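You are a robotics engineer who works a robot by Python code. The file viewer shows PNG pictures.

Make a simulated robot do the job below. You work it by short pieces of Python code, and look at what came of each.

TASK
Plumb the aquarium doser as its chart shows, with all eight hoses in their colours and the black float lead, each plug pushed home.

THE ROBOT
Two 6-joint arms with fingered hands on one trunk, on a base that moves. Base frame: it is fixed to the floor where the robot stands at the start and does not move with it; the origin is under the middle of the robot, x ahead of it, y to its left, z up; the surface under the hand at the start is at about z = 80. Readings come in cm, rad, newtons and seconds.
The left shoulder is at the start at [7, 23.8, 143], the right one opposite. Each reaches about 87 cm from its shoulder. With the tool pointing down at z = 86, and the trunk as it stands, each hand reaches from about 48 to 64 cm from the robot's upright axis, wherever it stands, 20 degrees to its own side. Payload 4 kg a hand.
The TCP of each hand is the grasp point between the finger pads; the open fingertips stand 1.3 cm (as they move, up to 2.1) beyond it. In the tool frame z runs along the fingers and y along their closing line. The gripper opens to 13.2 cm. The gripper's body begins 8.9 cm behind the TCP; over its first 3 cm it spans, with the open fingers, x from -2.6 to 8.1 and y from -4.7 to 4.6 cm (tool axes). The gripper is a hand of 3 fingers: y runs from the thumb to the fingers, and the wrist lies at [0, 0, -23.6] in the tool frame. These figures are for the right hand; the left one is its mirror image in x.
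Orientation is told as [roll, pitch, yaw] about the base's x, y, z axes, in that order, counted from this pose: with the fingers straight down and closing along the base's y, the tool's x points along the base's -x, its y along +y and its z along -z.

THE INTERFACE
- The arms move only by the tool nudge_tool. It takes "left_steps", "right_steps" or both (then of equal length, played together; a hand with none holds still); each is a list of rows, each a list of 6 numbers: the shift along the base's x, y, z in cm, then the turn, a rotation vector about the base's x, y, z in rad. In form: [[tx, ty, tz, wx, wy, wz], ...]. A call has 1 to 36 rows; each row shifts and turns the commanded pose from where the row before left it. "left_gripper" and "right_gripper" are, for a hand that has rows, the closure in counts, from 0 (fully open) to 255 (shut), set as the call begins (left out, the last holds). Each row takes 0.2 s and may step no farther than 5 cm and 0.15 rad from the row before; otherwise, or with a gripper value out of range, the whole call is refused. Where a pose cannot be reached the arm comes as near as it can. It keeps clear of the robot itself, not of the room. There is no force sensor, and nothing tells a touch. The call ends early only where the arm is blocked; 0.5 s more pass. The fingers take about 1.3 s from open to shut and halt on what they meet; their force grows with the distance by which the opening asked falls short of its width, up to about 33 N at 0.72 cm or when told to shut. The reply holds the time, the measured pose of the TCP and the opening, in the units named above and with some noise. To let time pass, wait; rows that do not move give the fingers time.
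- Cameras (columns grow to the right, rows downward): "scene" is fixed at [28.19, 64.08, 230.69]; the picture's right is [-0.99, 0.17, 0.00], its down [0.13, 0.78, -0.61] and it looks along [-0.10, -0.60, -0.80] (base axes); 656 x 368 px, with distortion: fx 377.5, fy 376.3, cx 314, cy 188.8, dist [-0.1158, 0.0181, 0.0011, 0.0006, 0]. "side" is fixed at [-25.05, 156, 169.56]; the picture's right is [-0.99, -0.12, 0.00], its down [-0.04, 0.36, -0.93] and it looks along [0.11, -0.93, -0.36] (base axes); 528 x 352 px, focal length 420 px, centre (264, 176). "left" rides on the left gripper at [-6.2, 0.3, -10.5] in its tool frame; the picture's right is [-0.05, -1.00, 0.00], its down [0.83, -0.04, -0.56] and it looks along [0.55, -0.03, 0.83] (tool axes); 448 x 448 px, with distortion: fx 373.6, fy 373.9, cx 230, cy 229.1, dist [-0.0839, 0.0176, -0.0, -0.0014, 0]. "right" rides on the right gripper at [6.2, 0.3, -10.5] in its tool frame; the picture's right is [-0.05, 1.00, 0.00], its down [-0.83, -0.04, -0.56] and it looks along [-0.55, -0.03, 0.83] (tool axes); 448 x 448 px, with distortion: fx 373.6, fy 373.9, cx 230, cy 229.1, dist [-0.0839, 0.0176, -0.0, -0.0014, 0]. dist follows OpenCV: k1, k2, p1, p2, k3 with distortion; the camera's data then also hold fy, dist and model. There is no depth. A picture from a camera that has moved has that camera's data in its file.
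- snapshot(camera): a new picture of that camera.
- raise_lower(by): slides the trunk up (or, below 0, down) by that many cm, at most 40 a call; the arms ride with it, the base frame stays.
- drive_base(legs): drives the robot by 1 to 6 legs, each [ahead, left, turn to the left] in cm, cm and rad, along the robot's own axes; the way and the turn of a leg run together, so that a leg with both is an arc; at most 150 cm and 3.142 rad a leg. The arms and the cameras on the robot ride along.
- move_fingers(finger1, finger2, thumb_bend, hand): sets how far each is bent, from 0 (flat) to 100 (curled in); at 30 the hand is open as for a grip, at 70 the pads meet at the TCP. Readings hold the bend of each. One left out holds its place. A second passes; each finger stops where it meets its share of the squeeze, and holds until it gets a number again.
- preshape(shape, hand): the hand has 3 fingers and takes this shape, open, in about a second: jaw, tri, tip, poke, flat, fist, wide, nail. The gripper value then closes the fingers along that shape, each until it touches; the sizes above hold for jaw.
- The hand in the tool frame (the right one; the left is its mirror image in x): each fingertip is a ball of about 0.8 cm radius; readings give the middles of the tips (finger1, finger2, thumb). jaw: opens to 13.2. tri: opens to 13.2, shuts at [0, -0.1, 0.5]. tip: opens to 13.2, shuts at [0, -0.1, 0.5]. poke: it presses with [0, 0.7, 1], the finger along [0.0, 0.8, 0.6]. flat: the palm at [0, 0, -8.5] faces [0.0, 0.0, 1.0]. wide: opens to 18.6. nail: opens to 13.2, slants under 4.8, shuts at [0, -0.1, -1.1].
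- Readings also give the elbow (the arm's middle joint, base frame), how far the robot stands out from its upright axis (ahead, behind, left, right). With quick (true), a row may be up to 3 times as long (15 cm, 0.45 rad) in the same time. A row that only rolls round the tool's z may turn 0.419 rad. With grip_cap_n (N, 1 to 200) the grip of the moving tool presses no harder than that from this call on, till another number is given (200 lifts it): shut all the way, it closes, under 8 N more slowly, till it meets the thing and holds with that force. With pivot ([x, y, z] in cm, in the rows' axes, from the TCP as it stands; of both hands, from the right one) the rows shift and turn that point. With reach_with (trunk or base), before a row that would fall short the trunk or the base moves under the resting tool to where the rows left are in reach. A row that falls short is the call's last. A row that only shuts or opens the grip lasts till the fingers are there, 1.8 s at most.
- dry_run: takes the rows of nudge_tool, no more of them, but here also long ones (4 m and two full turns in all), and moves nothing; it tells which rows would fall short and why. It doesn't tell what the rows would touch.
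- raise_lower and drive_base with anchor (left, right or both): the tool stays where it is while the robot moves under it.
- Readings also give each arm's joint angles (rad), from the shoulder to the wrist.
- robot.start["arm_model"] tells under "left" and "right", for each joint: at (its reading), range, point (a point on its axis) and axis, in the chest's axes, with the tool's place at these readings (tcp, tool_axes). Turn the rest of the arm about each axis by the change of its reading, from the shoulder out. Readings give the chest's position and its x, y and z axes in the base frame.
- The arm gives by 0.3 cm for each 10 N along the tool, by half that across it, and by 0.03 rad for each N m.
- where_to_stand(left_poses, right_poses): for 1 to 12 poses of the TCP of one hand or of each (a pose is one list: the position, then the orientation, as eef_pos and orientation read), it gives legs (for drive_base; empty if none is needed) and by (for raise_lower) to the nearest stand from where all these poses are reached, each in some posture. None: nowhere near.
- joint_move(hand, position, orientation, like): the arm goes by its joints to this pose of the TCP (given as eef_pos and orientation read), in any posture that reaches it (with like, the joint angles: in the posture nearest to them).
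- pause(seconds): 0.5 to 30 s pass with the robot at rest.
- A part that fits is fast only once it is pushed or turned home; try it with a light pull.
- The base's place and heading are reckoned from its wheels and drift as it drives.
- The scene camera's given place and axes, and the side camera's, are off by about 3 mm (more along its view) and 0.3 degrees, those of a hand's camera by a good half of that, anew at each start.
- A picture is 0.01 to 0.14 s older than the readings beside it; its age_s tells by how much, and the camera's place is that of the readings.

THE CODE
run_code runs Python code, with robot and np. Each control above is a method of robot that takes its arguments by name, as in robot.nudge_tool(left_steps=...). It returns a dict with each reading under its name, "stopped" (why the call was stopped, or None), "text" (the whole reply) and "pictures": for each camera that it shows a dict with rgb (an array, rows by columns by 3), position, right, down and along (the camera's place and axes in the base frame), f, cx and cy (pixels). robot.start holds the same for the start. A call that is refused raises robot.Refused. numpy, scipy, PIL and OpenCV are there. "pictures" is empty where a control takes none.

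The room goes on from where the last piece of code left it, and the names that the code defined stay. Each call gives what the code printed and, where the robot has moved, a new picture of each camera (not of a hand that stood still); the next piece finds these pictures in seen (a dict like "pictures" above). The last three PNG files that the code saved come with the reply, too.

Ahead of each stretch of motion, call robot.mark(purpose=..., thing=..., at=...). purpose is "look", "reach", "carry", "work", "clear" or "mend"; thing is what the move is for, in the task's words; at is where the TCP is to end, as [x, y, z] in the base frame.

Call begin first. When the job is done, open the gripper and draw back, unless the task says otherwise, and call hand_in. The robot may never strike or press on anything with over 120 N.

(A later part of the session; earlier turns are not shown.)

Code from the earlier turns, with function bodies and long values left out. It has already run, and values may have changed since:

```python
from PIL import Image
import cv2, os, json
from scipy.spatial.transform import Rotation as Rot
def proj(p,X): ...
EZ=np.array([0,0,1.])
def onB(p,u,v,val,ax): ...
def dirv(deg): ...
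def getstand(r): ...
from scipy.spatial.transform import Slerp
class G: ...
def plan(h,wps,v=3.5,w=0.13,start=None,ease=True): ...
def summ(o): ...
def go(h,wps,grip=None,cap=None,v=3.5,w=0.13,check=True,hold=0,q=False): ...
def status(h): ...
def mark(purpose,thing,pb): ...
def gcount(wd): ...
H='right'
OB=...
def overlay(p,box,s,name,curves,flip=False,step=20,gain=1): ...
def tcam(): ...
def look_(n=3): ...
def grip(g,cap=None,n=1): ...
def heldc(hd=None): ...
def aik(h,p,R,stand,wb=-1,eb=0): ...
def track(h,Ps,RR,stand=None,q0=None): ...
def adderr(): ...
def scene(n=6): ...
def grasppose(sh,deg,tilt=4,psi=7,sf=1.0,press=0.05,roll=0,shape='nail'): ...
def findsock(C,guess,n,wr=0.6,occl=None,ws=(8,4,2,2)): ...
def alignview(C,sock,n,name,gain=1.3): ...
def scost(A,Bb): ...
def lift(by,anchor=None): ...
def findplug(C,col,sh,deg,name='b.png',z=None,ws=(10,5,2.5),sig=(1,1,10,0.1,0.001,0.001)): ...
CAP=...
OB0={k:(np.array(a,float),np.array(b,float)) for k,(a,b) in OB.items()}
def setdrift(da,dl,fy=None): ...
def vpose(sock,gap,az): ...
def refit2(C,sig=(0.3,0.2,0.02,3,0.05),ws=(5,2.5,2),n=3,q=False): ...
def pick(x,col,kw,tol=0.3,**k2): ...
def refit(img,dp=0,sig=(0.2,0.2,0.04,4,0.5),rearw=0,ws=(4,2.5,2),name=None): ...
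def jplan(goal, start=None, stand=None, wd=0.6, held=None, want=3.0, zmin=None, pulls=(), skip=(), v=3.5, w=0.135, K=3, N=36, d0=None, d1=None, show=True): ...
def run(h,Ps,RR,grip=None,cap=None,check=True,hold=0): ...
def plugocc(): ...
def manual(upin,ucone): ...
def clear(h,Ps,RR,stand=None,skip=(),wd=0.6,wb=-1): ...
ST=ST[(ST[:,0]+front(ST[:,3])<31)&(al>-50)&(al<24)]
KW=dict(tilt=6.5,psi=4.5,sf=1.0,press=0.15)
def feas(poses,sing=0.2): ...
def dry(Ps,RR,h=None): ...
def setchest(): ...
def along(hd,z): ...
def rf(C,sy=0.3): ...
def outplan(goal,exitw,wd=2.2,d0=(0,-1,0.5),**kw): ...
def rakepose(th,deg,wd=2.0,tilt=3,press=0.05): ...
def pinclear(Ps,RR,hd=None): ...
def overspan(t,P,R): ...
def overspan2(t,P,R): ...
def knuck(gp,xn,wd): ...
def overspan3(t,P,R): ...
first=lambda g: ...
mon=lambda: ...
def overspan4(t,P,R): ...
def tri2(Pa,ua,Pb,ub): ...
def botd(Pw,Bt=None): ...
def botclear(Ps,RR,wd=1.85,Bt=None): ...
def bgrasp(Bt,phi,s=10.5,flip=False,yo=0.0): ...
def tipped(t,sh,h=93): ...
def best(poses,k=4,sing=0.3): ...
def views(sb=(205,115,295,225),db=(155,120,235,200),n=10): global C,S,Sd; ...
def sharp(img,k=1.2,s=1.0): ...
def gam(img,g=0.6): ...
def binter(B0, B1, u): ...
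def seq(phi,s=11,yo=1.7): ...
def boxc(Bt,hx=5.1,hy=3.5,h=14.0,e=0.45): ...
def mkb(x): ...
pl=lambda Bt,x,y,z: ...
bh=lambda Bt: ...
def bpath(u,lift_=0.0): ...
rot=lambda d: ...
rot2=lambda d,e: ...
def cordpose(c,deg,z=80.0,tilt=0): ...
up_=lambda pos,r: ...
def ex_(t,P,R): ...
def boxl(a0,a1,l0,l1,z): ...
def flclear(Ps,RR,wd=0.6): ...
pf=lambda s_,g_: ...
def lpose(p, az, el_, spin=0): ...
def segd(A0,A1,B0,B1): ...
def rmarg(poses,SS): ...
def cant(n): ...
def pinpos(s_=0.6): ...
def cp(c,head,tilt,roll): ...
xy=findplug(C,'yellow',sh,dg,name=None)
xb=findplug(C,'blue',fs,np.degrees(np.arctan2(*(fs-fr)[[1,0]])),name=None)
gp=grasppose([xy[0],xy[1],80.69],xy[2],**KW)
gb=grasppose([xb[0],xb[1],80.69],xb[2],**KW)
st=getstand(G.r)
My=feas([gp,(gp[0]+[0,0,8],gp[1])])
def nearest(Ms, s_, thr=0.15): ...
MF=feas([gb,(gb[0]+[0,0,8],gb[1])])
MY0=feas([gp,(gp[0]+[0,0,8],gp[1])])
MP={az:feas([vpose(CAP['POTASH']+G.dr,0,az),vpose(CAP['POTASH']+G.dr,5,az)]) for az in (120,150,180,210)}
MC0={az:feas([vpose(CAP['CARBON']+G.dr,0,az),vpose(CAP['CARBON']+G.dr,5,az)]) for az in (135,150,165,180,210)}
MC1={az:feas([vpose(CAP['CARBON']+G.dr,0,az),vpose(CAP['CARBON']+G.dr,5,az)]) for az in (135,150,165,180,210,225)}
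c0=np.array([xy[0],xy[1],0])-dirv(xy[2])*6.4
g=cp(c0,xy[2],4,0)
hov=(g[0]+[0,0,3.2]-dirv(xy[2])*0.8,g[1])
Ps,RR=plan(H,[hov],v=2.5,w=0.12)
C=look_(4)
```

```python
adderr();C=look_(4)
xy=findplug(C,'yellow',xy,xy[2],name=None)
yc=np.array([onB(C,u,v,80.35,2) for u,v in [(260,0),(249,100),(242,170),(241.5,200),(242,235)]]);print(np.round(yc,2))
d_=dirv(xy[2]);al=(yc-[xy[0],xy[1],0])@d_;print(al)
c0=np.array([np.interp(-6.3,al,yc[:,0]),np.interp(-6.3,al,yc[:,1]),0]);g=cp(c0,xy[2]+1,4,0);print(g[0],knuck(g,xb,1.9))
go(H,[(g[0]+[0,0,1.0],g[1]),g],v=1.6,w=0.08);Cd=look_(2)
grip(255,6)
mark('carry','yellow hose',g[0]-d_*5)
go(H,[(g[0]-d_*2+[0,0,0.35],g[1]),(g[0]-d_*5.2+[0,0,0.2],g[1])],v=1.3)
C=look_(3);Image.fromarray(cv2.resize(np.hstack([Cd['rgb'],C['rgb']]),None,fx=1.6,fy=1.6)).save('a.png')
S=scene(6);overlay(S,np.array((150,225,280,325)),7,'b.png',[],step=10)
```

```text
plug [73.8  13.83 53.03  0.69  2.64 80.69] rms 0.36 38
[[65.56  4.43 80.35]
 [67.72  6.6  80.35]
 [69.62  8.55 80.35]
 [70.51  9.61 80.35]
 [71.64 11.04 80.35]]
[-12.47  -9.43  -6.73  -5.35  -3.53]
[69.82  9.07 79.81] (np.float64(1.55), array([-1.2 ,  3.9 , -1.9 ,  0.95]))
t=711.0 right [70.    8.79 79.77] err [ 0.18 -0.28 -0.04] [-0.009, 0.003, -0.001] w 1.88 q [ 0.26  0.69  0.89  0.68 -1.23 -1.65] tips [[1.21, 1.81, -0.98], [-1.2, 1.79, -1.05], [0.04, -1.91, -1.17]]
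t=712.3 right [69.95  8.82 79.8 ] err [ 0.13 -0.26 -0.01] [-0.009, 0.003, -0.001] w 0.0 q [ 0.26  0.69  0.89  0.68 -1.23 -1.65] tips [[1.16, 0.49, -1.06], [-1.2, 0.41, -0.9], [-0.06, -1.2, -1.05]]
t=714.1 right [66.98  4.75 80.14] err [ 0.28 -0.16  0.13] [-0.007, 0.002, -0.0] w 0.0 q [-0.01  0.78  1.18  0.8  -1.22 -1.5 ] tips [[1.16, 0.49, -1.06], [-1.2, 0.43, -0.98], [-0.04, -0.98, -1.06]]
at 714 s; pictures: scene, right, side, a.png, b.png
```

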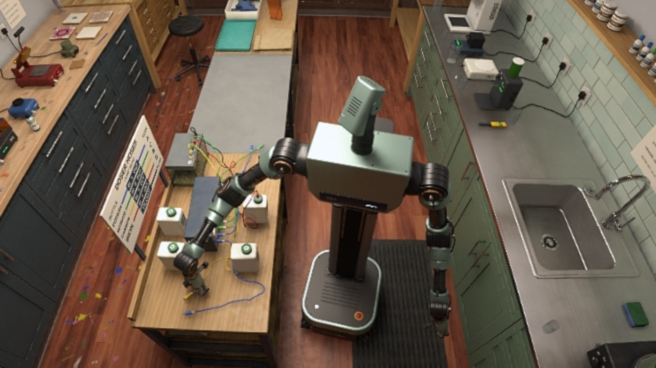

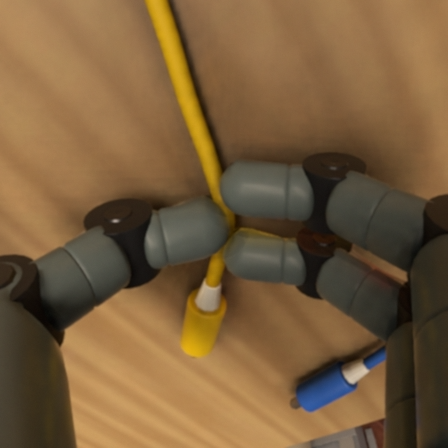

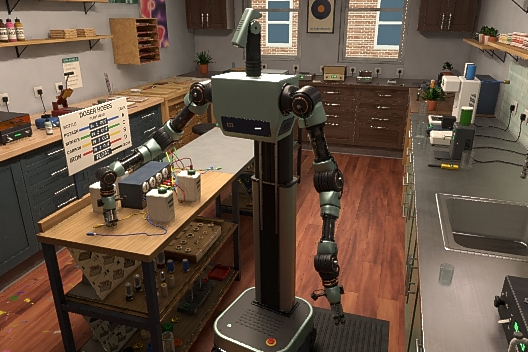

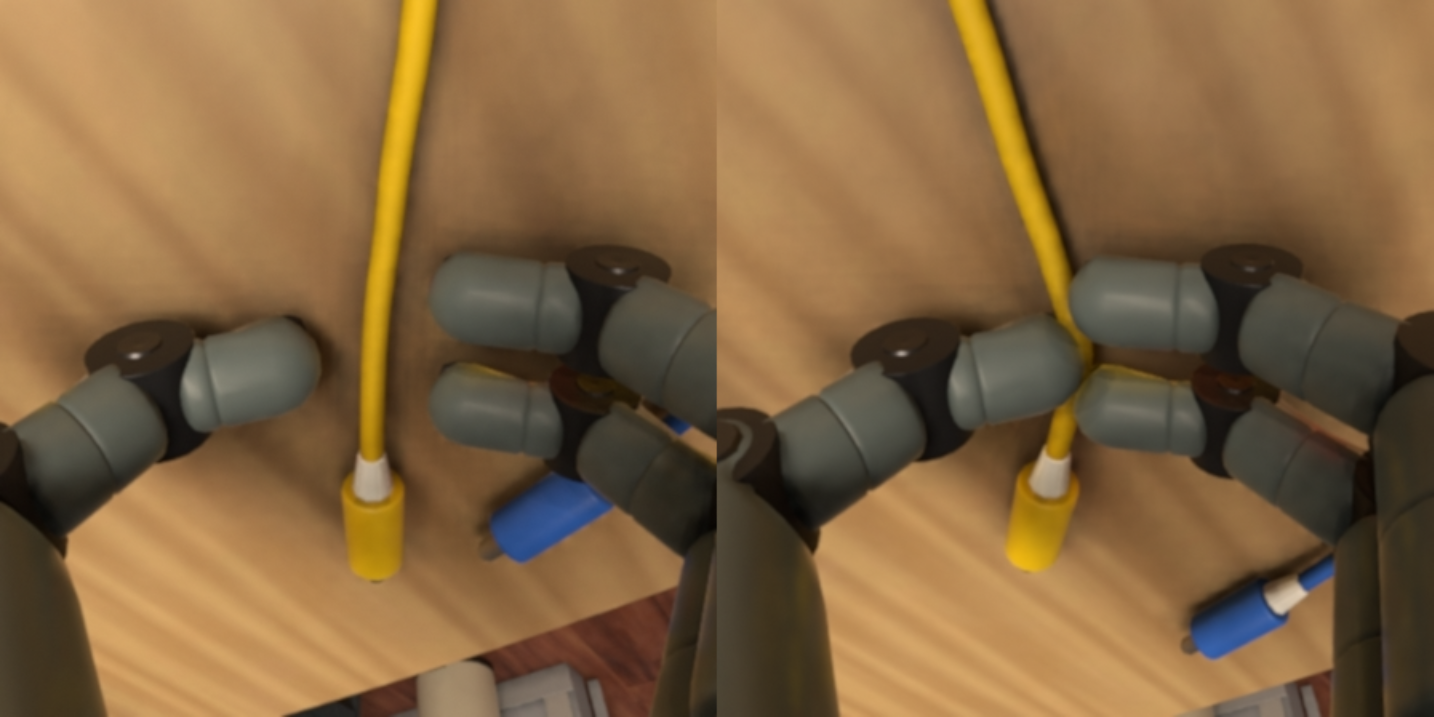

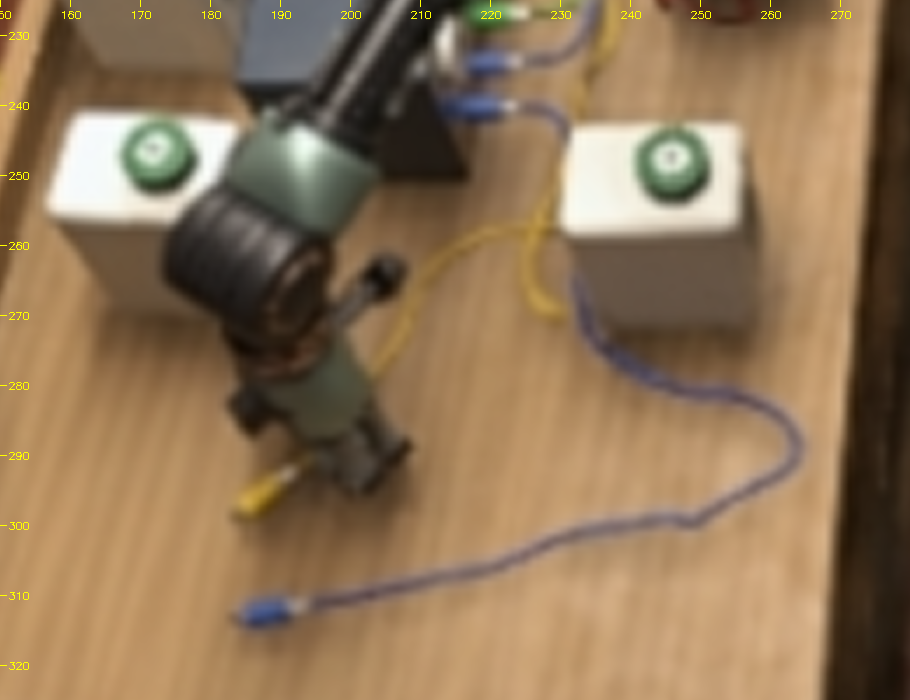

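```python
p0,R0=G.cmd[H]
mark('reach','yellow hose plug for CARBON',p0+d_*4)
run(H,np.array([p0,p0+[0,0,0.3],p0+d_*0.7+[0,0,1.6],p0+d_*2+[0,0,2.6]]),np.array([R0]*4),grip=gcount(2.4));status(H);adderr()
C=look_(4);overlay(C,np.array([0,0,448,448]),2,'a.png',[])
```

```text
t=716.6 right [68.13  6.19 82.61] err [ 0.23 -0.33  0.  ] [-0.012, 0.002, -0.0] w 2.23 q [ 0.04  0.8   1.19  0.8  -1.28 -1.49] tips [[1.27, 1.98, -1.12], [-1.17, 2.02, -1.09], [-0.06, -2.12, -1.22]]
at 717 s; pictures: scene, right, side, a.png
```

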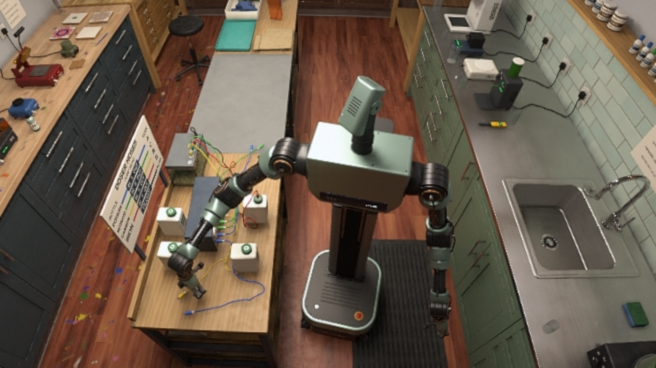

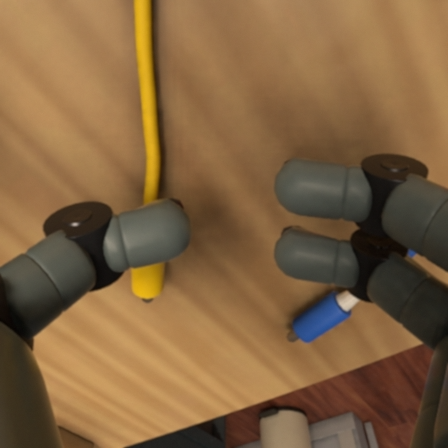

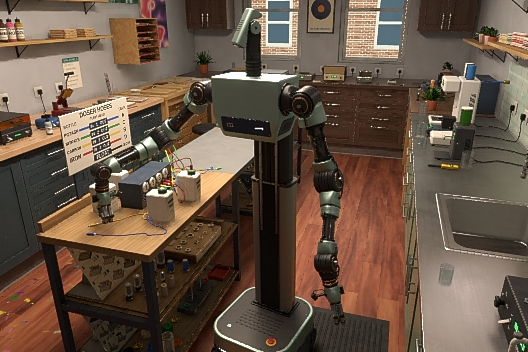

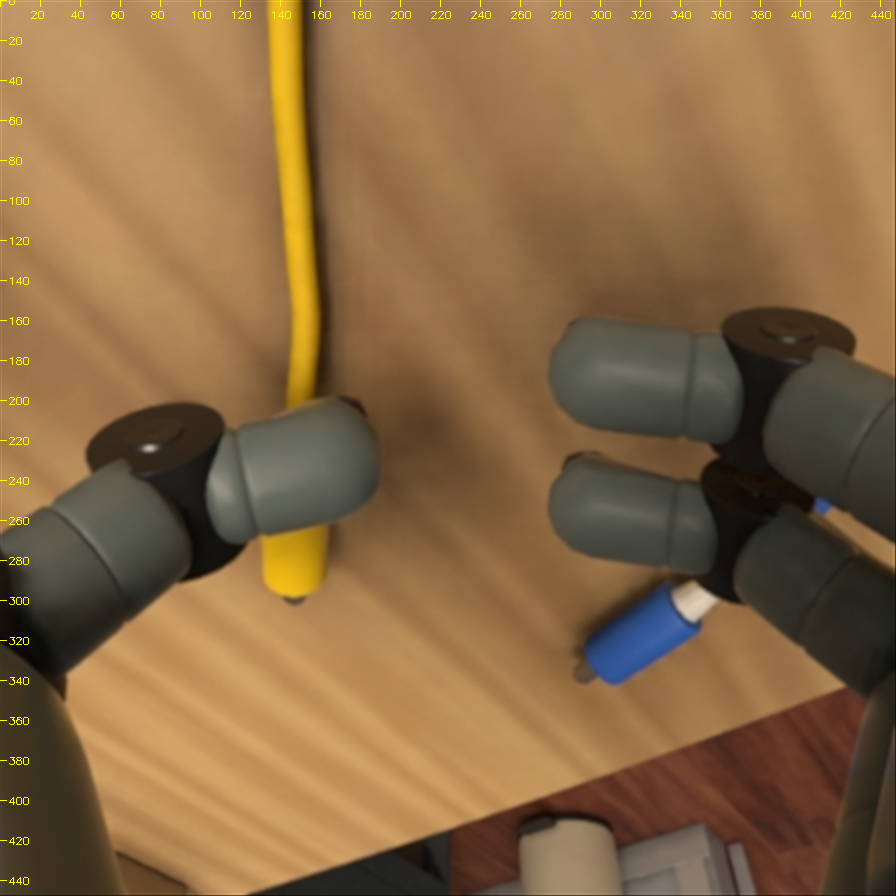

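```python
sh=onB(C,147.5,288,80.69,2);rr=onB(C,150,203,80.6,2);dg=np.degrees(np.arctan2(*(sh-rr)[[1,0]]));print(sh,rr,dg)
gp=grasppose(sh,dg,**KW);print(gp[0],np.round(aik(H,*gp,st,-1)[0],2),clear(H,[gp[0]],[gp[1]],skip=('table',),wd=2.4))
go(H,[(gp[0]+[0,0,2.4],gp[1])],v=2.0,w=0.1);adderr()
C=look_(4);xy=findplug(C,'yellow',sh,dg)
```

```text
[74.78  8.36 80.69] [71.29  5.18 80.6 ] 42.375662580406846
[73.14  7.16 79.84] [ 0.26  0.73  0.82  0.73 -1.14 -1.6 ] {}
t=717.9 right [73.08  6.77 82.19] err [-0.06 -0.39 -0.05] [-0.009, 0.004, 0.007] w 2.23 q [ 0.19  0.79  0.95  0.78 -1.2  -1.54] tips [[1.27, 1.98, -1.12], [-1.17, 2.02, -1.09], [-0.06, -2.12, -1.22]]
plug [74.56  8.2  42.12  0.72  2.64 80.69] rms 0.10 38
at 718 s; pictures: scene, right, side, b.png
```

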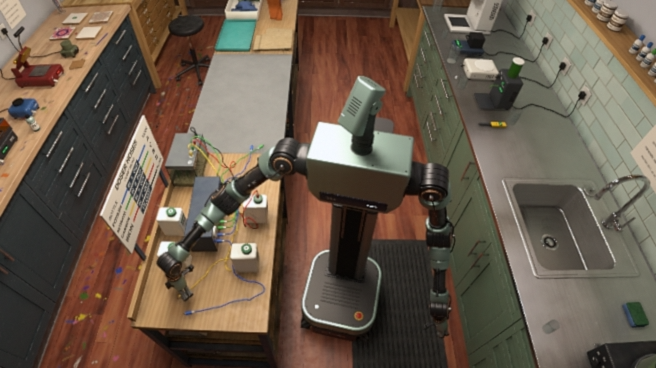

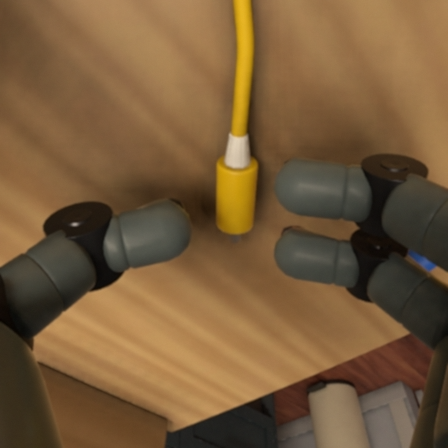

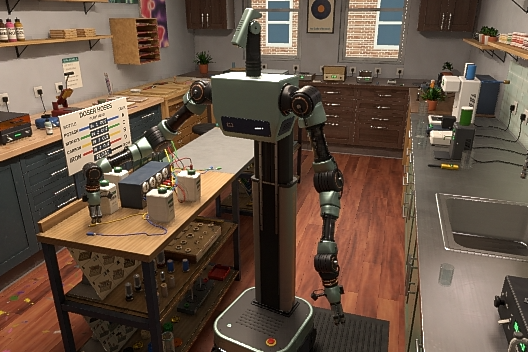

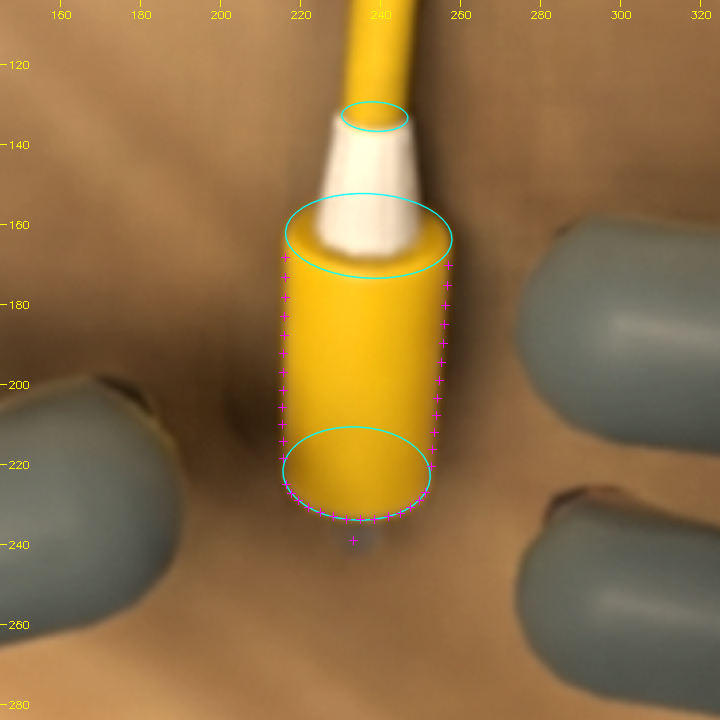

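```python
ok=pick(xy,'yellow',KW);print(ok)
```

```text
t=718.8 right [73.07  6.71 79.92] err [ 0.11 -0.36  0.08] [-0.009, 0.006, 0.004] w 2.23 q [ 0.24  0.74  0.83  0.74 -1.15 -1.59] tips [[1.27, 1.98, -1.12], [-1.17, 2.02, -1.09], [-0.06, -2.12, -1.22]]
plug [74.52  8.08 42.5   0.72  2.64 80.69] rms 0.16 38
z 79.92 target 79.8395094530806
t=720.0 right [73.1   6.7  79.96] err [ 0.14 -0.38  0.12] [-0.01, 0.008, 0.003] w 0.73 q [ 0.24  0.74  0.83  0.74 -1.15 -1.59] tips [[1.18, 0.98, -1.08], [-1.25, 1.1, -0.94], [0.06, -1.37, -1.21]]
t=721.4 right [72.97  6.97 83.08] err [ 0.01 -0.1   0.24] [-0.009, 0.006, 0.001] w 0.37 q [ 0.19  0.8   0.97  0.79 -1.22 -1.52] tips [[1.24, 0.82, -1.13], [-1.25, 1.1, -0.94], [0.01, -1.15, -1.2]]
pick z 79.8997547265403
hold [ 0.02  0.05 -0.    2.84 -0.04] rms 0.43 n 21 sh [-2.01 -0.13 -0.56] d [-0.99 -0.02  0.11]
tips s [3.31 0.83 2.06] above [0.19 0.29 0.4 ] yaw 1.3 tilt 6.5
True
at 721 s; pictures: scene, right, side, a.png
```

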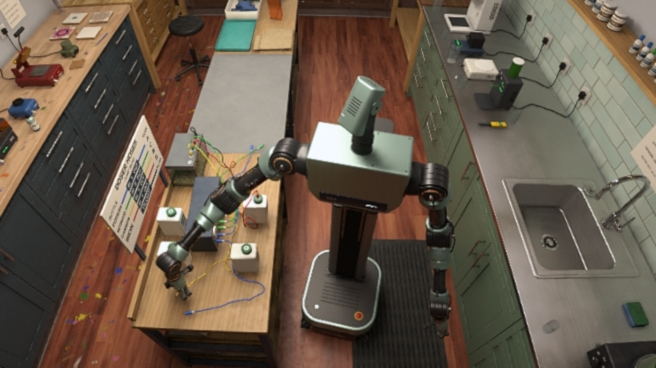

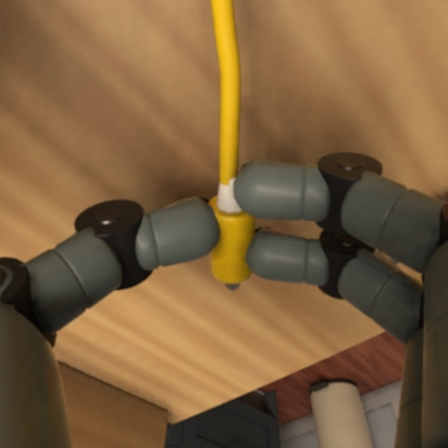

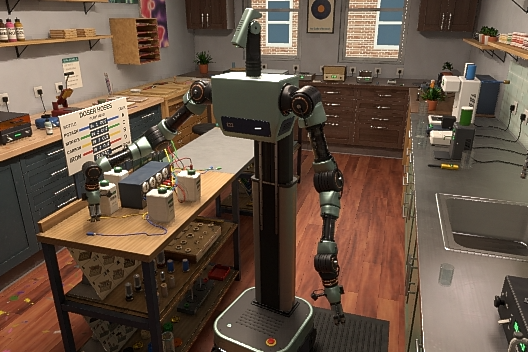

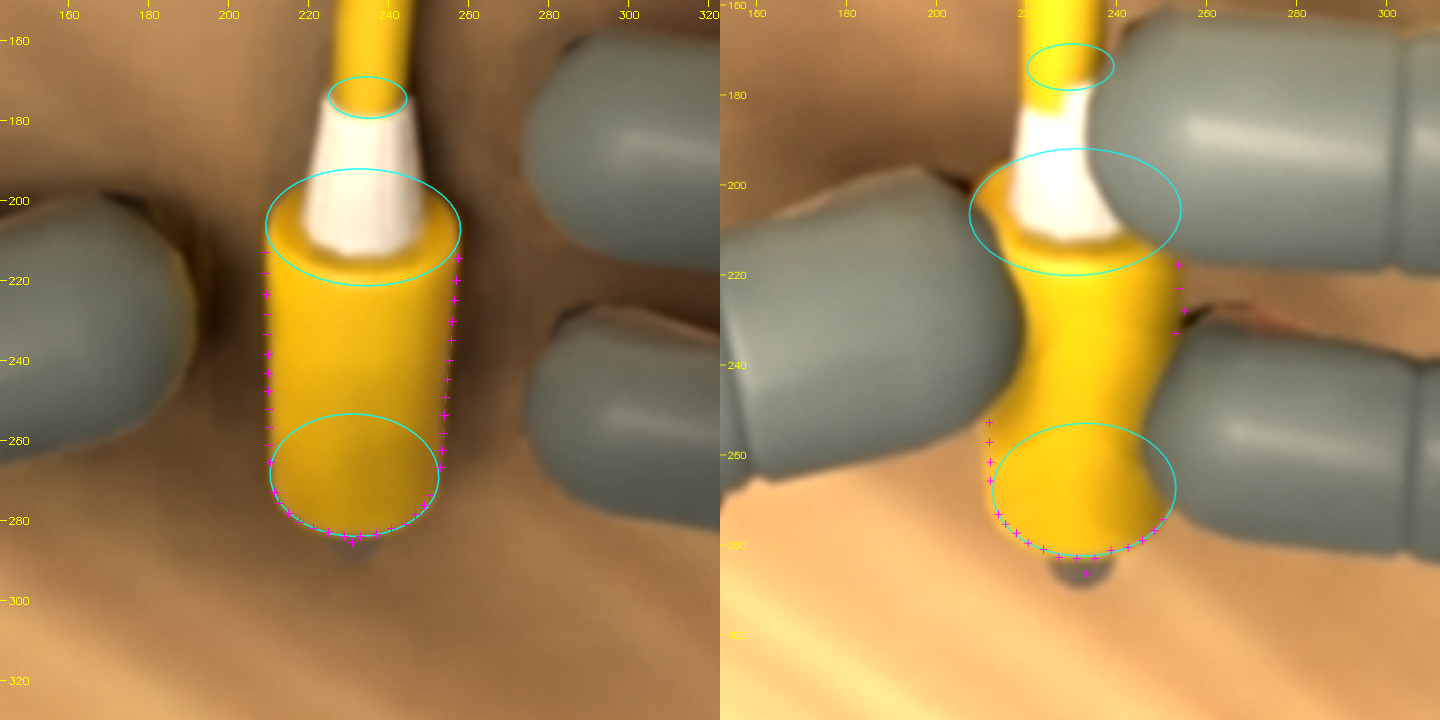

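```python
C=look_(6);refit2(C);G.hold=along(G.hold,-0.47);rf(C);manual(232.0,228.0);rf(C)
overlay(C,np.array([190,150,280,300]),6,'a.png',heldc()+[proj(tcam(),G.hold['sh']+G.hold['d']*(G.hold['pin']-0.15)),proj(tcam(),G.hold['sh']-G.hold['d']*3.75)],gain=1.0,step=10)
capC=np.array([75.6,-7.5,96.3])
print(jplan.__doc__)
for az in (155,165,175):
    print(az,[(np.round(aik(H,*vpose(capC,g_,az),st,-1)[0],2).tolist()) for g_ in (-1,3)],clear(H,[vpose(capC,-1,az)[0]],[vpose(capC,-1,az)[1]],skip=('table','cBL')))
```

```text
refit2 [-0.   -0.01 -0.   -0.78] dpitch 1.8 res 0.03 sh [-2.01 -0.14 -0.61]
tips s [3.31 0.83 2.02] above [0.25 0.27 0.42] yaw 2.1 tilt 4.7
refit2 [-0.01  0.   -0.   -0.02] dpitch 0.8 res -0.06 sh [-2.12 -0.14 -0.49]
tips s [3.42 0.94 2.13] above [0.41 0.39 0.56] yaw 2.1 tilt 3.9
manual [-0.04  0.01]
tips s [3.41 0.92 2.15] above [0.41 0.39 0.56] yaw 1.3 tilt 3.9
refit2 [-0.    0.05 -0.   -0.09] dpitch -0.3 res 0.01 sh [-2.11 -0.13 -0.49]
tips s [3.41 0.92 2.14] above [0.4  0.39 0.56] yaw 1.3 tilt 4.2
None
155 [[-0.22, 0.62, 1.48, -0.85, -1.65, -2.86], [-0.27, 0.72, 1.62, -0.76, -1.74, -2.91]] {'pI': (-0.7, 0, 49), 'BL': (2.8, 0, 5), 'FL': (3.9, 0, 29), 'cFL': (3.9, 0, 46), 'dL': (3.9, 0, 9), 'doser': (3.74, 0, 9)}
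165 [[-0.37, 0.68, 1.58, -0.84, -1.54, -2.81], [-0.43, 0.8, 1.72, -0.73, -1.64, -2.83]] {'pI': (-0.8, 0, 48), 'FL': (1.8, 0, 29), 'BL': (2.8, 0, 5), 'cFL': (3.0, 0, 29), 'dL': (3.4, 0, 9), 'doser': (3.15, 0, 9)}
175 [[-0.51, 0.75, 1.65, -0.85, -1.43, -2.72], [-0.61, 0.91, 1.8, -0.7, -1.55, -2.71]] {'pI': (-0.0, 0, 48), 'FL': (1.4, 0, 29), 'cFL': (1.7, 0, 29), 'BL': (2.8, 0, 5), 'dL': (3.1, 0, 9), 'doser': (2.75, 0, 9)}
at 726 s; pictures: a.png
```

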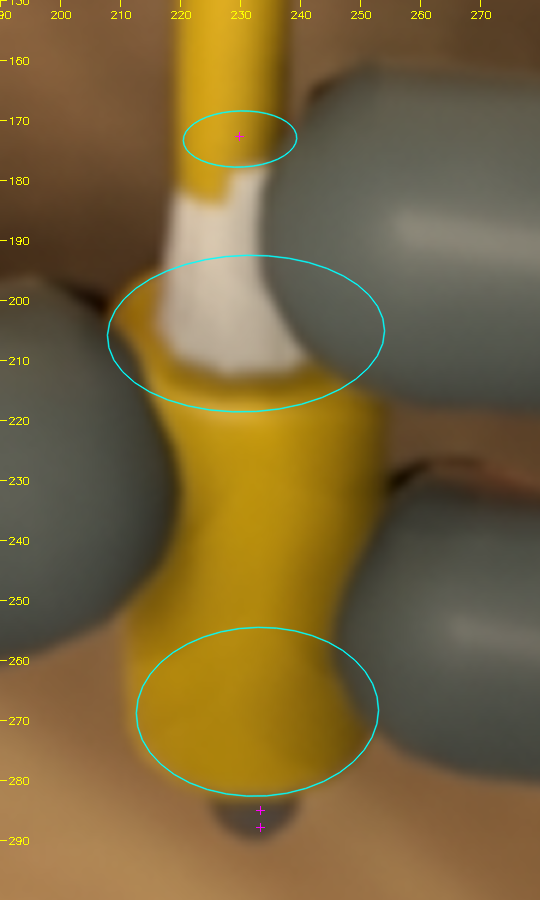

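```python
manual(232.0,228.3)
mark('carry','yellow hose plug to CARBON',vpose(capC,-1,145)[0])
lift(8.5);print(setchest());st=getstand(G.r)
for az in (135,145,155):
    print(az,[(np.round(aik(H,*vpose(capC,g_,az),st,-1)[0],2).tolist()) for g_ in (-1,3)],clear(H,[vpose(capC,-1,az)[0]],[vpose(capC,-1,az)[1]],skip=('table','cBL')))
AZ=145;goal=vpose(capC+dirv(AZ)*0.8,2.2,AZ)
Ps,RR=jplan(goal,d0=(0,0,1),d1=(0.1,-0.6,-0.5),skip=('table',),v=3.0,w=0.12)
print(summ(track(H,Ps,RR)),dry(Ps,RR));print(np.round(Ps,1).tolist())
hd=G.hold;print('pin z',np.round([(p+R@(hd['sh']+hd['d']))[2] for p,R in zip(Ps,RR)],1))
```

```text
manual [-0.05 -0.  ]
tips s [3.41 0.92 2.14] above [0.4  0.39 0.56] yaw 1.4 tilt 4.2
t=727.2 right [73.18  7.01 91.37] err [ 0.22 -0.07  0.03] [-0.01, 0.006, 0.004] w 0.39 q [ 0.18  0.8   0.98  0.79 -1.23 -1.52] tips [[1.24, 0.82, -1.13], [-1.25, 1.1, -0.94], [0.01, -1.15, -1.2]]
[  0.02 -16.65 146.68   1.29]
[  0.32  -1.91 146.75]
135 [[0.29, 0.43, 0.64, -0.98, -1.62, -2.6], [0.16, 0.48, 0.95, -0.91, -1.74, -2.75]] {'BL': (2.8, 0, 5)}
145 [[0.09, 0.44, 0.92, -1.0, -1.57, -2.66], [-0.01, 0.5, 1.15, -0.93, -1.66, -2.78]] {'BL': (2.8, 0, 5)}
155 [[-0.07, 0.46, 1.09, -1.03, -1.47, -2.67], [-0.15, 0.53, 1.3, -0.94, -1.55, -2.77]] {'BL': (2.8, 0, 5), 'FL': (3.9, 0, 29), 'dL': (3.9, 0, 9), 'doser': (3.72, 0, 9)}
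rows 20 minmargin 0.20@13 maxstep 0.10 endq [ 0.01  0.47  1.12 -0.96 -1.65 -2.76] elbowz 118 {'cBL': (2.9, 19, 1)} rot 127 of 127 
   [[73, 7, 92], [73, 7, 93], [73, 6, 95], [73, 4, 96], [74, 1, 98], [74, -1, 99], [74, -3, 100], [75, -5, 101], [75, -6, 102], [75, -7, 102]]
rows 20 minmargin 0.20@13 maxstep 0.10 endq [ 0.01  0.47  1.12 -0.96 -1.65 -2.76] elbowz 118 True
[[72.9, 7.1, 91.7], [73.0, 7.0, 92.4], [73.1, 6.7, 93.3], [73.2, 6.3, 94.3], [73.3, 5.6, 95.1], [73.4, 4.7, 95.8], [73.5, 3.7, 96.4], [73.6, 2.5, 97.0], [73.7, 1.3, 97.6], [73.9, 0.2, 98.2], [74.0, -1.0, 98.9], [74.1, -2.1, 99.7], [74.3, -3.2, 100.4], [74.4, -4.2, 101.0], [74.6, -5.1, 101.4], [74.8, -5.8, 101.7], [75.1, -6.4, 101.8], [75.2, -6.9, 101.7], [75.3, -7.2, 101.6], [75.3, -7.3, 101.5]]
pin z [92.4 93.  93.7 94.4 95.  95.4 95.8 96.1 96.4 96.8 97.2 97.7 98.2 98.6 98.9 99.  98.9 98.8 98.6 98.5]
at 728 s; pictures: scene, right, left, side
```

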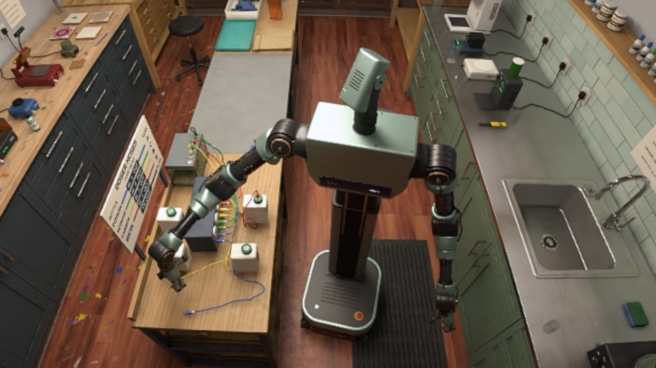

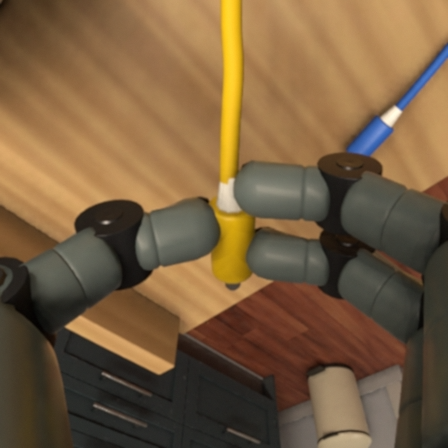

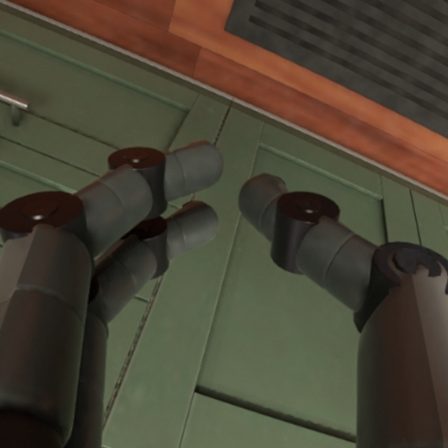

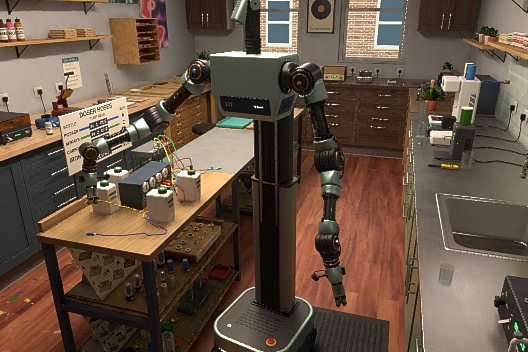

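```python
run(H,Ps[:13],RR[:13]);status(H)
views((140,215,270,315),(70,140,190,250))
```

```text
t=730.6 right [ 74.61  -3.14 100.55] err [0.33 0.03 0.15] [-0.011, -0.001, 0.006] w 0.38 q [ 0.24  0.57  1.1  -0.41 -1.8  -2.4 ] tips [[1.24, 0.82, -1.13], [-1.25, 1.1, -0.94], [0.01, -1.15, -1.2]]
at 731 s; pictures: scene, right, side, a.png, b.png
```

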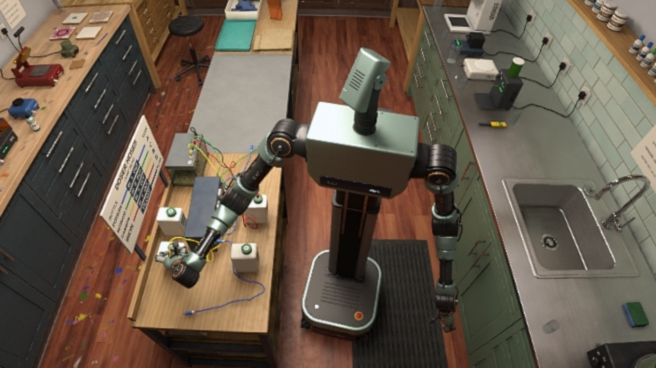

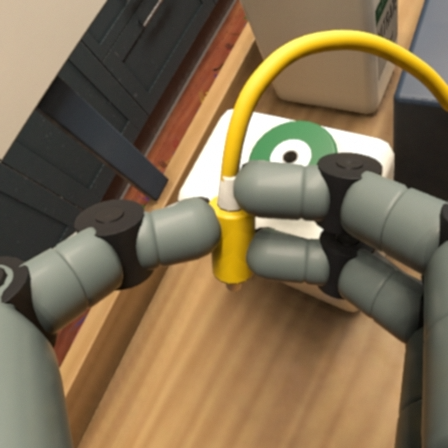

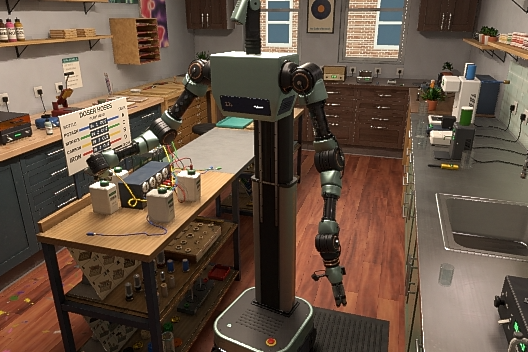

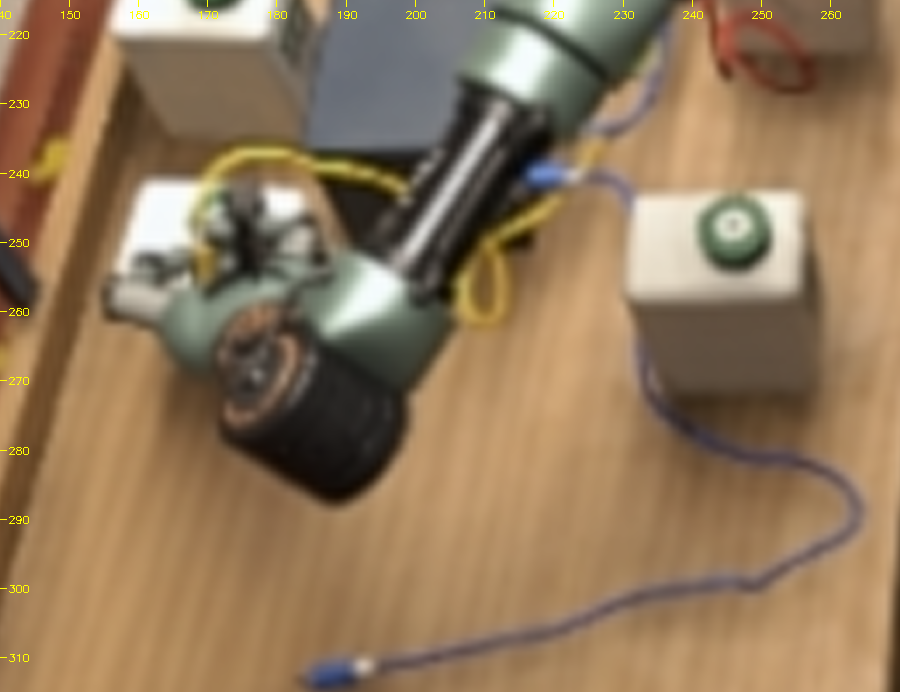

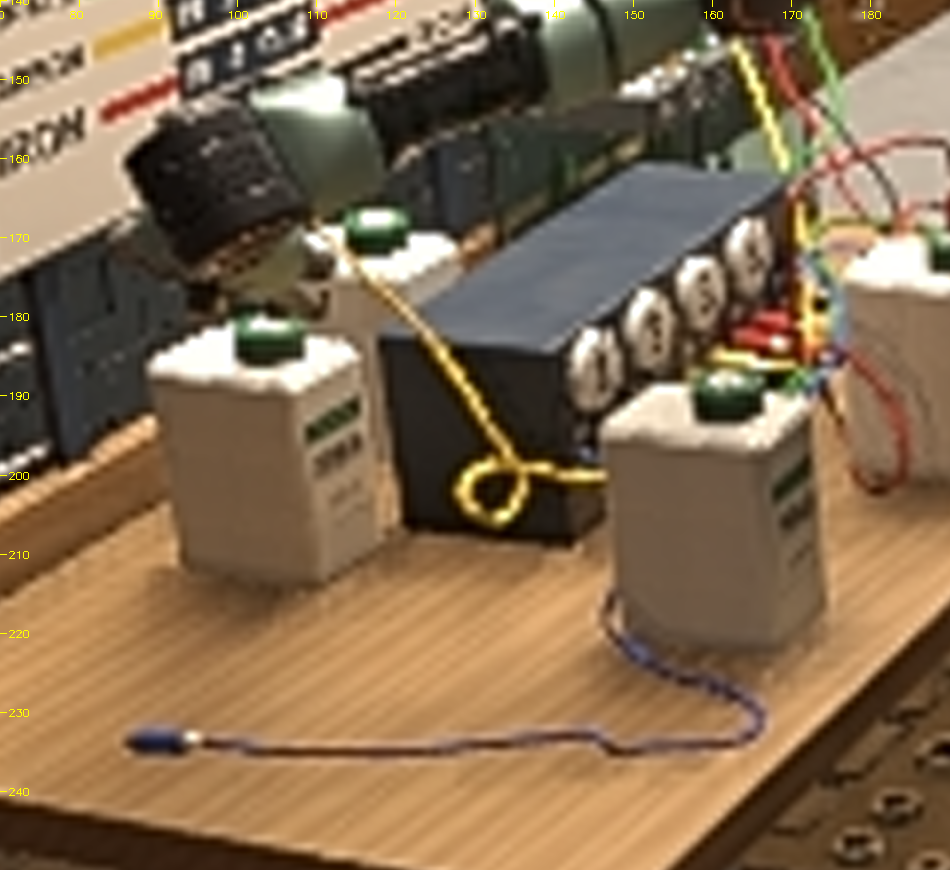

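```python
adderr();C=look_(4)
capC=onB(C,290,157,96.3,2);print(capC)
goal=vpose(capC,1.5,AZ)
mid=(goal[0]+[-0.4,1.2,0.9],Slerp([0,1],Rot.from_matrix(np.array([G.cmd[H][1],goal[1]])))(0.7).as_matrix())
Ps,RR=plan(H,[mid,goal],v=2.0,w=0.11);print(summ(track(H,Ps,RR)),dry(Ps,RR),clear(H,Ps,RR,skip=('table',)))
hd=G.hold;print('pin',np.round([(p+R@(hd['sh']+hd['d'])) for p,R in zip(Ps,RR)],1).tolist())
run(H,Ps,RR);status(H);adderr()
views((140,215,270,315),(70,140,190,250));C=look_(8);rf(C);manual(232.0,228.3)
s,E=findsock(C,capC,EZ,wr=0.6,occl=plugocc(),ws=(12,6,3,2));alignview(C,s,EZ,'c.png')
```

```text
[75.01 -7.75 96.3 ]
rows 8 minmargin 0.19@0 maxstep 0.08 endq [ 0.    0.48  1.1  -0.95 -1.64 -2.74] elbowz 118 True {'cBL': (2.2, 7, 1)}
pin [[74.3, -1.5, 98.5], [74.3, -2.5, 98.8], [74.3, -3.5, 98.9], [74.4, -4.4, 98.9], [74.5, -5.4, 98.8], [74.6, -6.3, 98.6], [74.8, -7.1, 98.0], [74.9, -7.5, 97.7]]
t=733.2 right [ 75.64  -8.01 100.86] err [ 0.32 -0.02  0.07] [-0.003, 0.002, 0.002] w 0.35 q [ 0.    0.49  1.09 -0.94 -1.63 -2.74] tips [[1.24, 0.82, -1.13], [-1.25, 1.1, -0.94], [0.01, -1.15, -1.2]]
refit2 [-0.04  0.05 -0.   -0.11] dpitch 4.0 res 0.23 sh [-2.08 -0.13 -0.59]
tips s [3.35 0.86 2.07] above [0.53 0.35 0.6 ] yaw 1.5 tilt 0.2
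manual [-0.05  0.  ]
tips s [3.34 0.86 2.07] above [0.53 0.35 0.6 ] yaw 1.4 tilt 0.2
ring [74.92 -7.44 96.3   0.97] by radius [74.96 -7.47 96.24] res 0.05 n 48
gap 1.57 miss [-0.14 -0.09  0.  ]
at 733 s; pictures: scene, right, side, a.png, b.png, c.png
```

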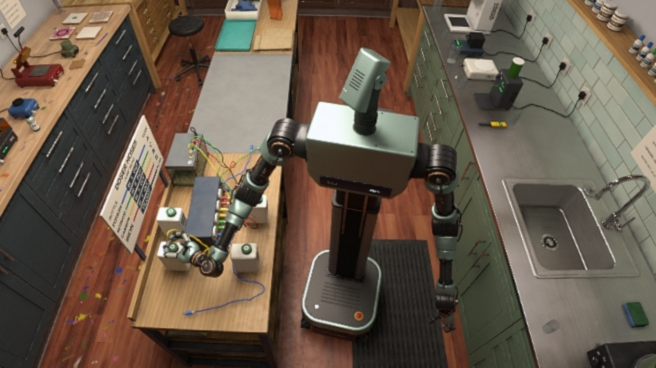

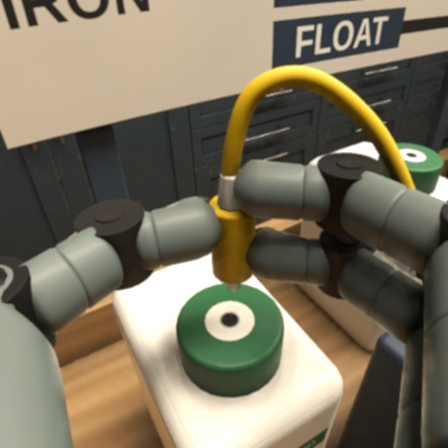

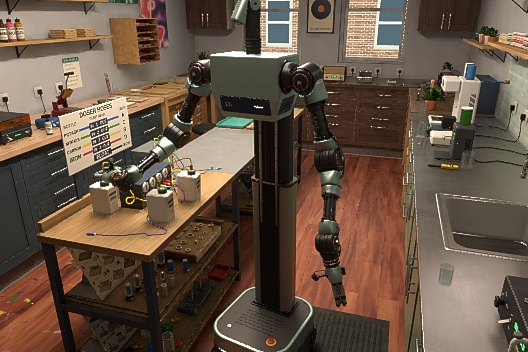

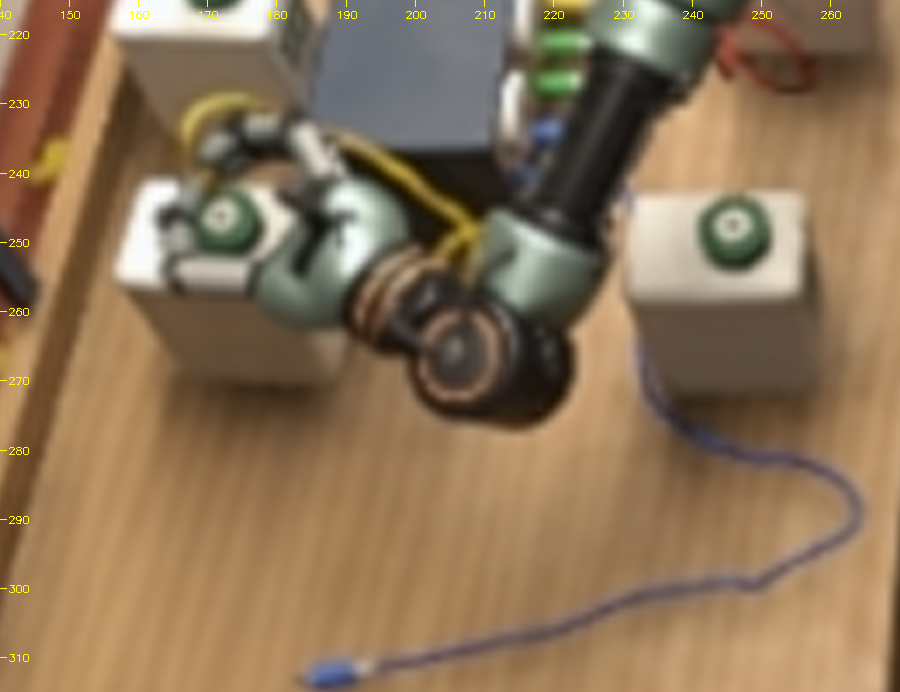

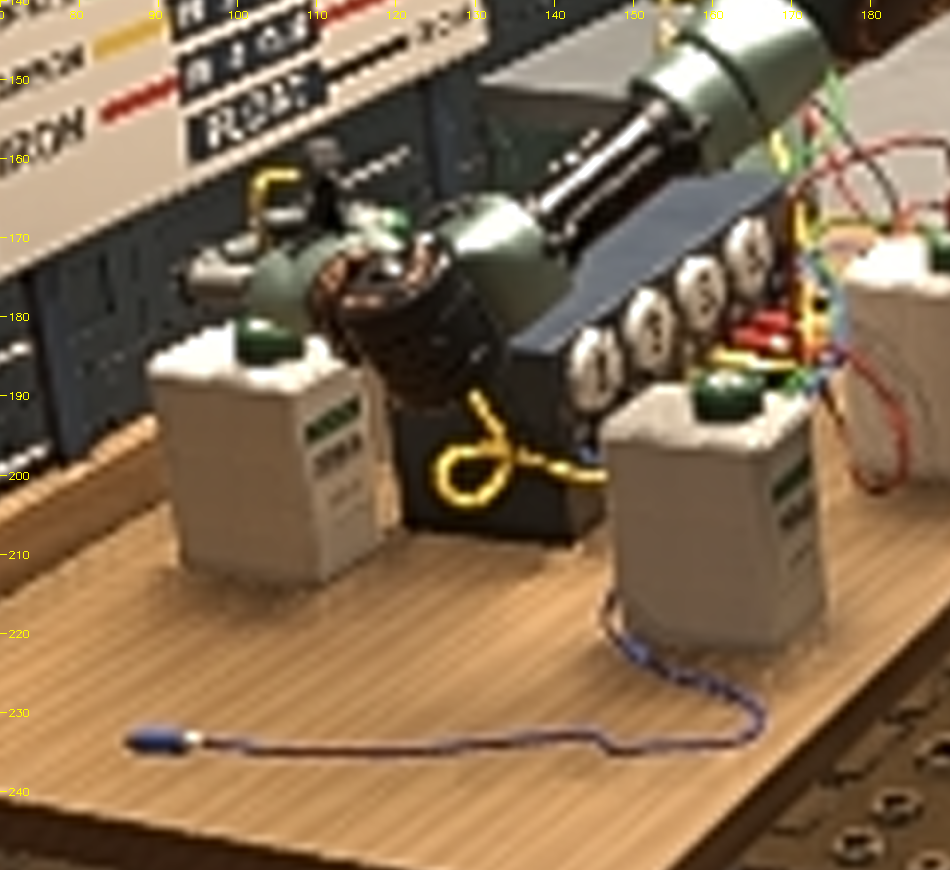

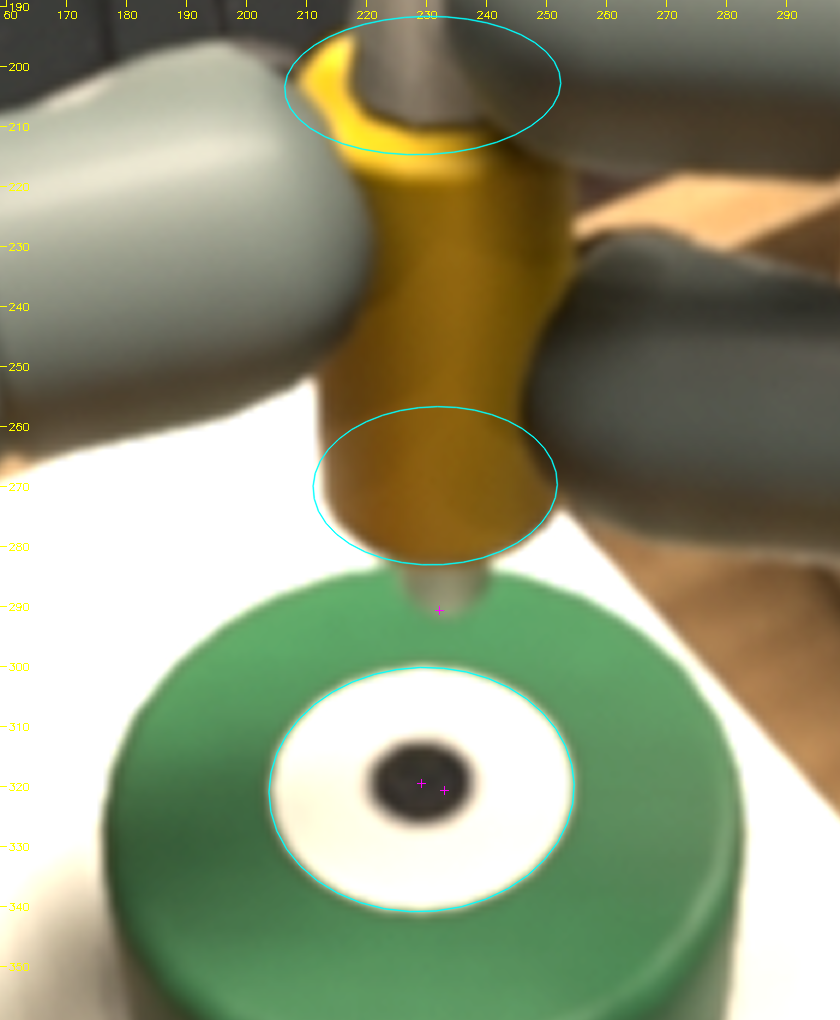

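```python
refit(C,dp=-2.8,sig=(0.3,0.1,0.02,0.3,0.05),ws=(4,2));manual(233.0,228.3);print(G.hold['sh'],G.hold['d'])
alignview(C,s,EZ,'c.png')
sock=s.copy();pf=lambda s_,g_: vpose(s_,g_,AZ)
go(H,[pf(sock,0.45)],v=0.8,w=0.05);adderr()
C=look_(8);s,E=findsock(C,sock,EZ,wr=0.7,occl=plugocc());alignview(C,s,EZ,'b.png')
```

```text
refit [ 0.04  0.05 -0.   -0.03 -0.   -0.01] rms 0.24 n 21 sh [-2.12 -0.13 -0.52] d [-1.   -0.02  0.05]
manual [-0.02  0.01]
tips s [3.4  0.91 2.15] above [0.44 0.38 0.57] yaw 0.9 tilt 3.0
[-2.12 -0.15 -0.52] [-1.   -0.02  0.05]
gap 1.52 miss [-0.   -0.24  0.  ]
t=734.1 right [75.55 -7.91 99.78] err [ 0.33 -0.18  0.05] [-0.008, -0.006, 0.005] w 0.35 q [ 0.04  0.46  1.   -1.   -1.61 -2.68] tips [[1.24, 0.82, -1.13], [-1.25, 1.1, -0.94], [0.01, -1.15, -1.2]]
ring [74.99 -7.44 96.26  0.98] by radius [75.01 -7.44 96.25] res 0.05 n 38
gap 0.46 miss [-0.03  0.01  0.  ]
at 734 s; pictures: scene, right, side, c.png, b.png
```

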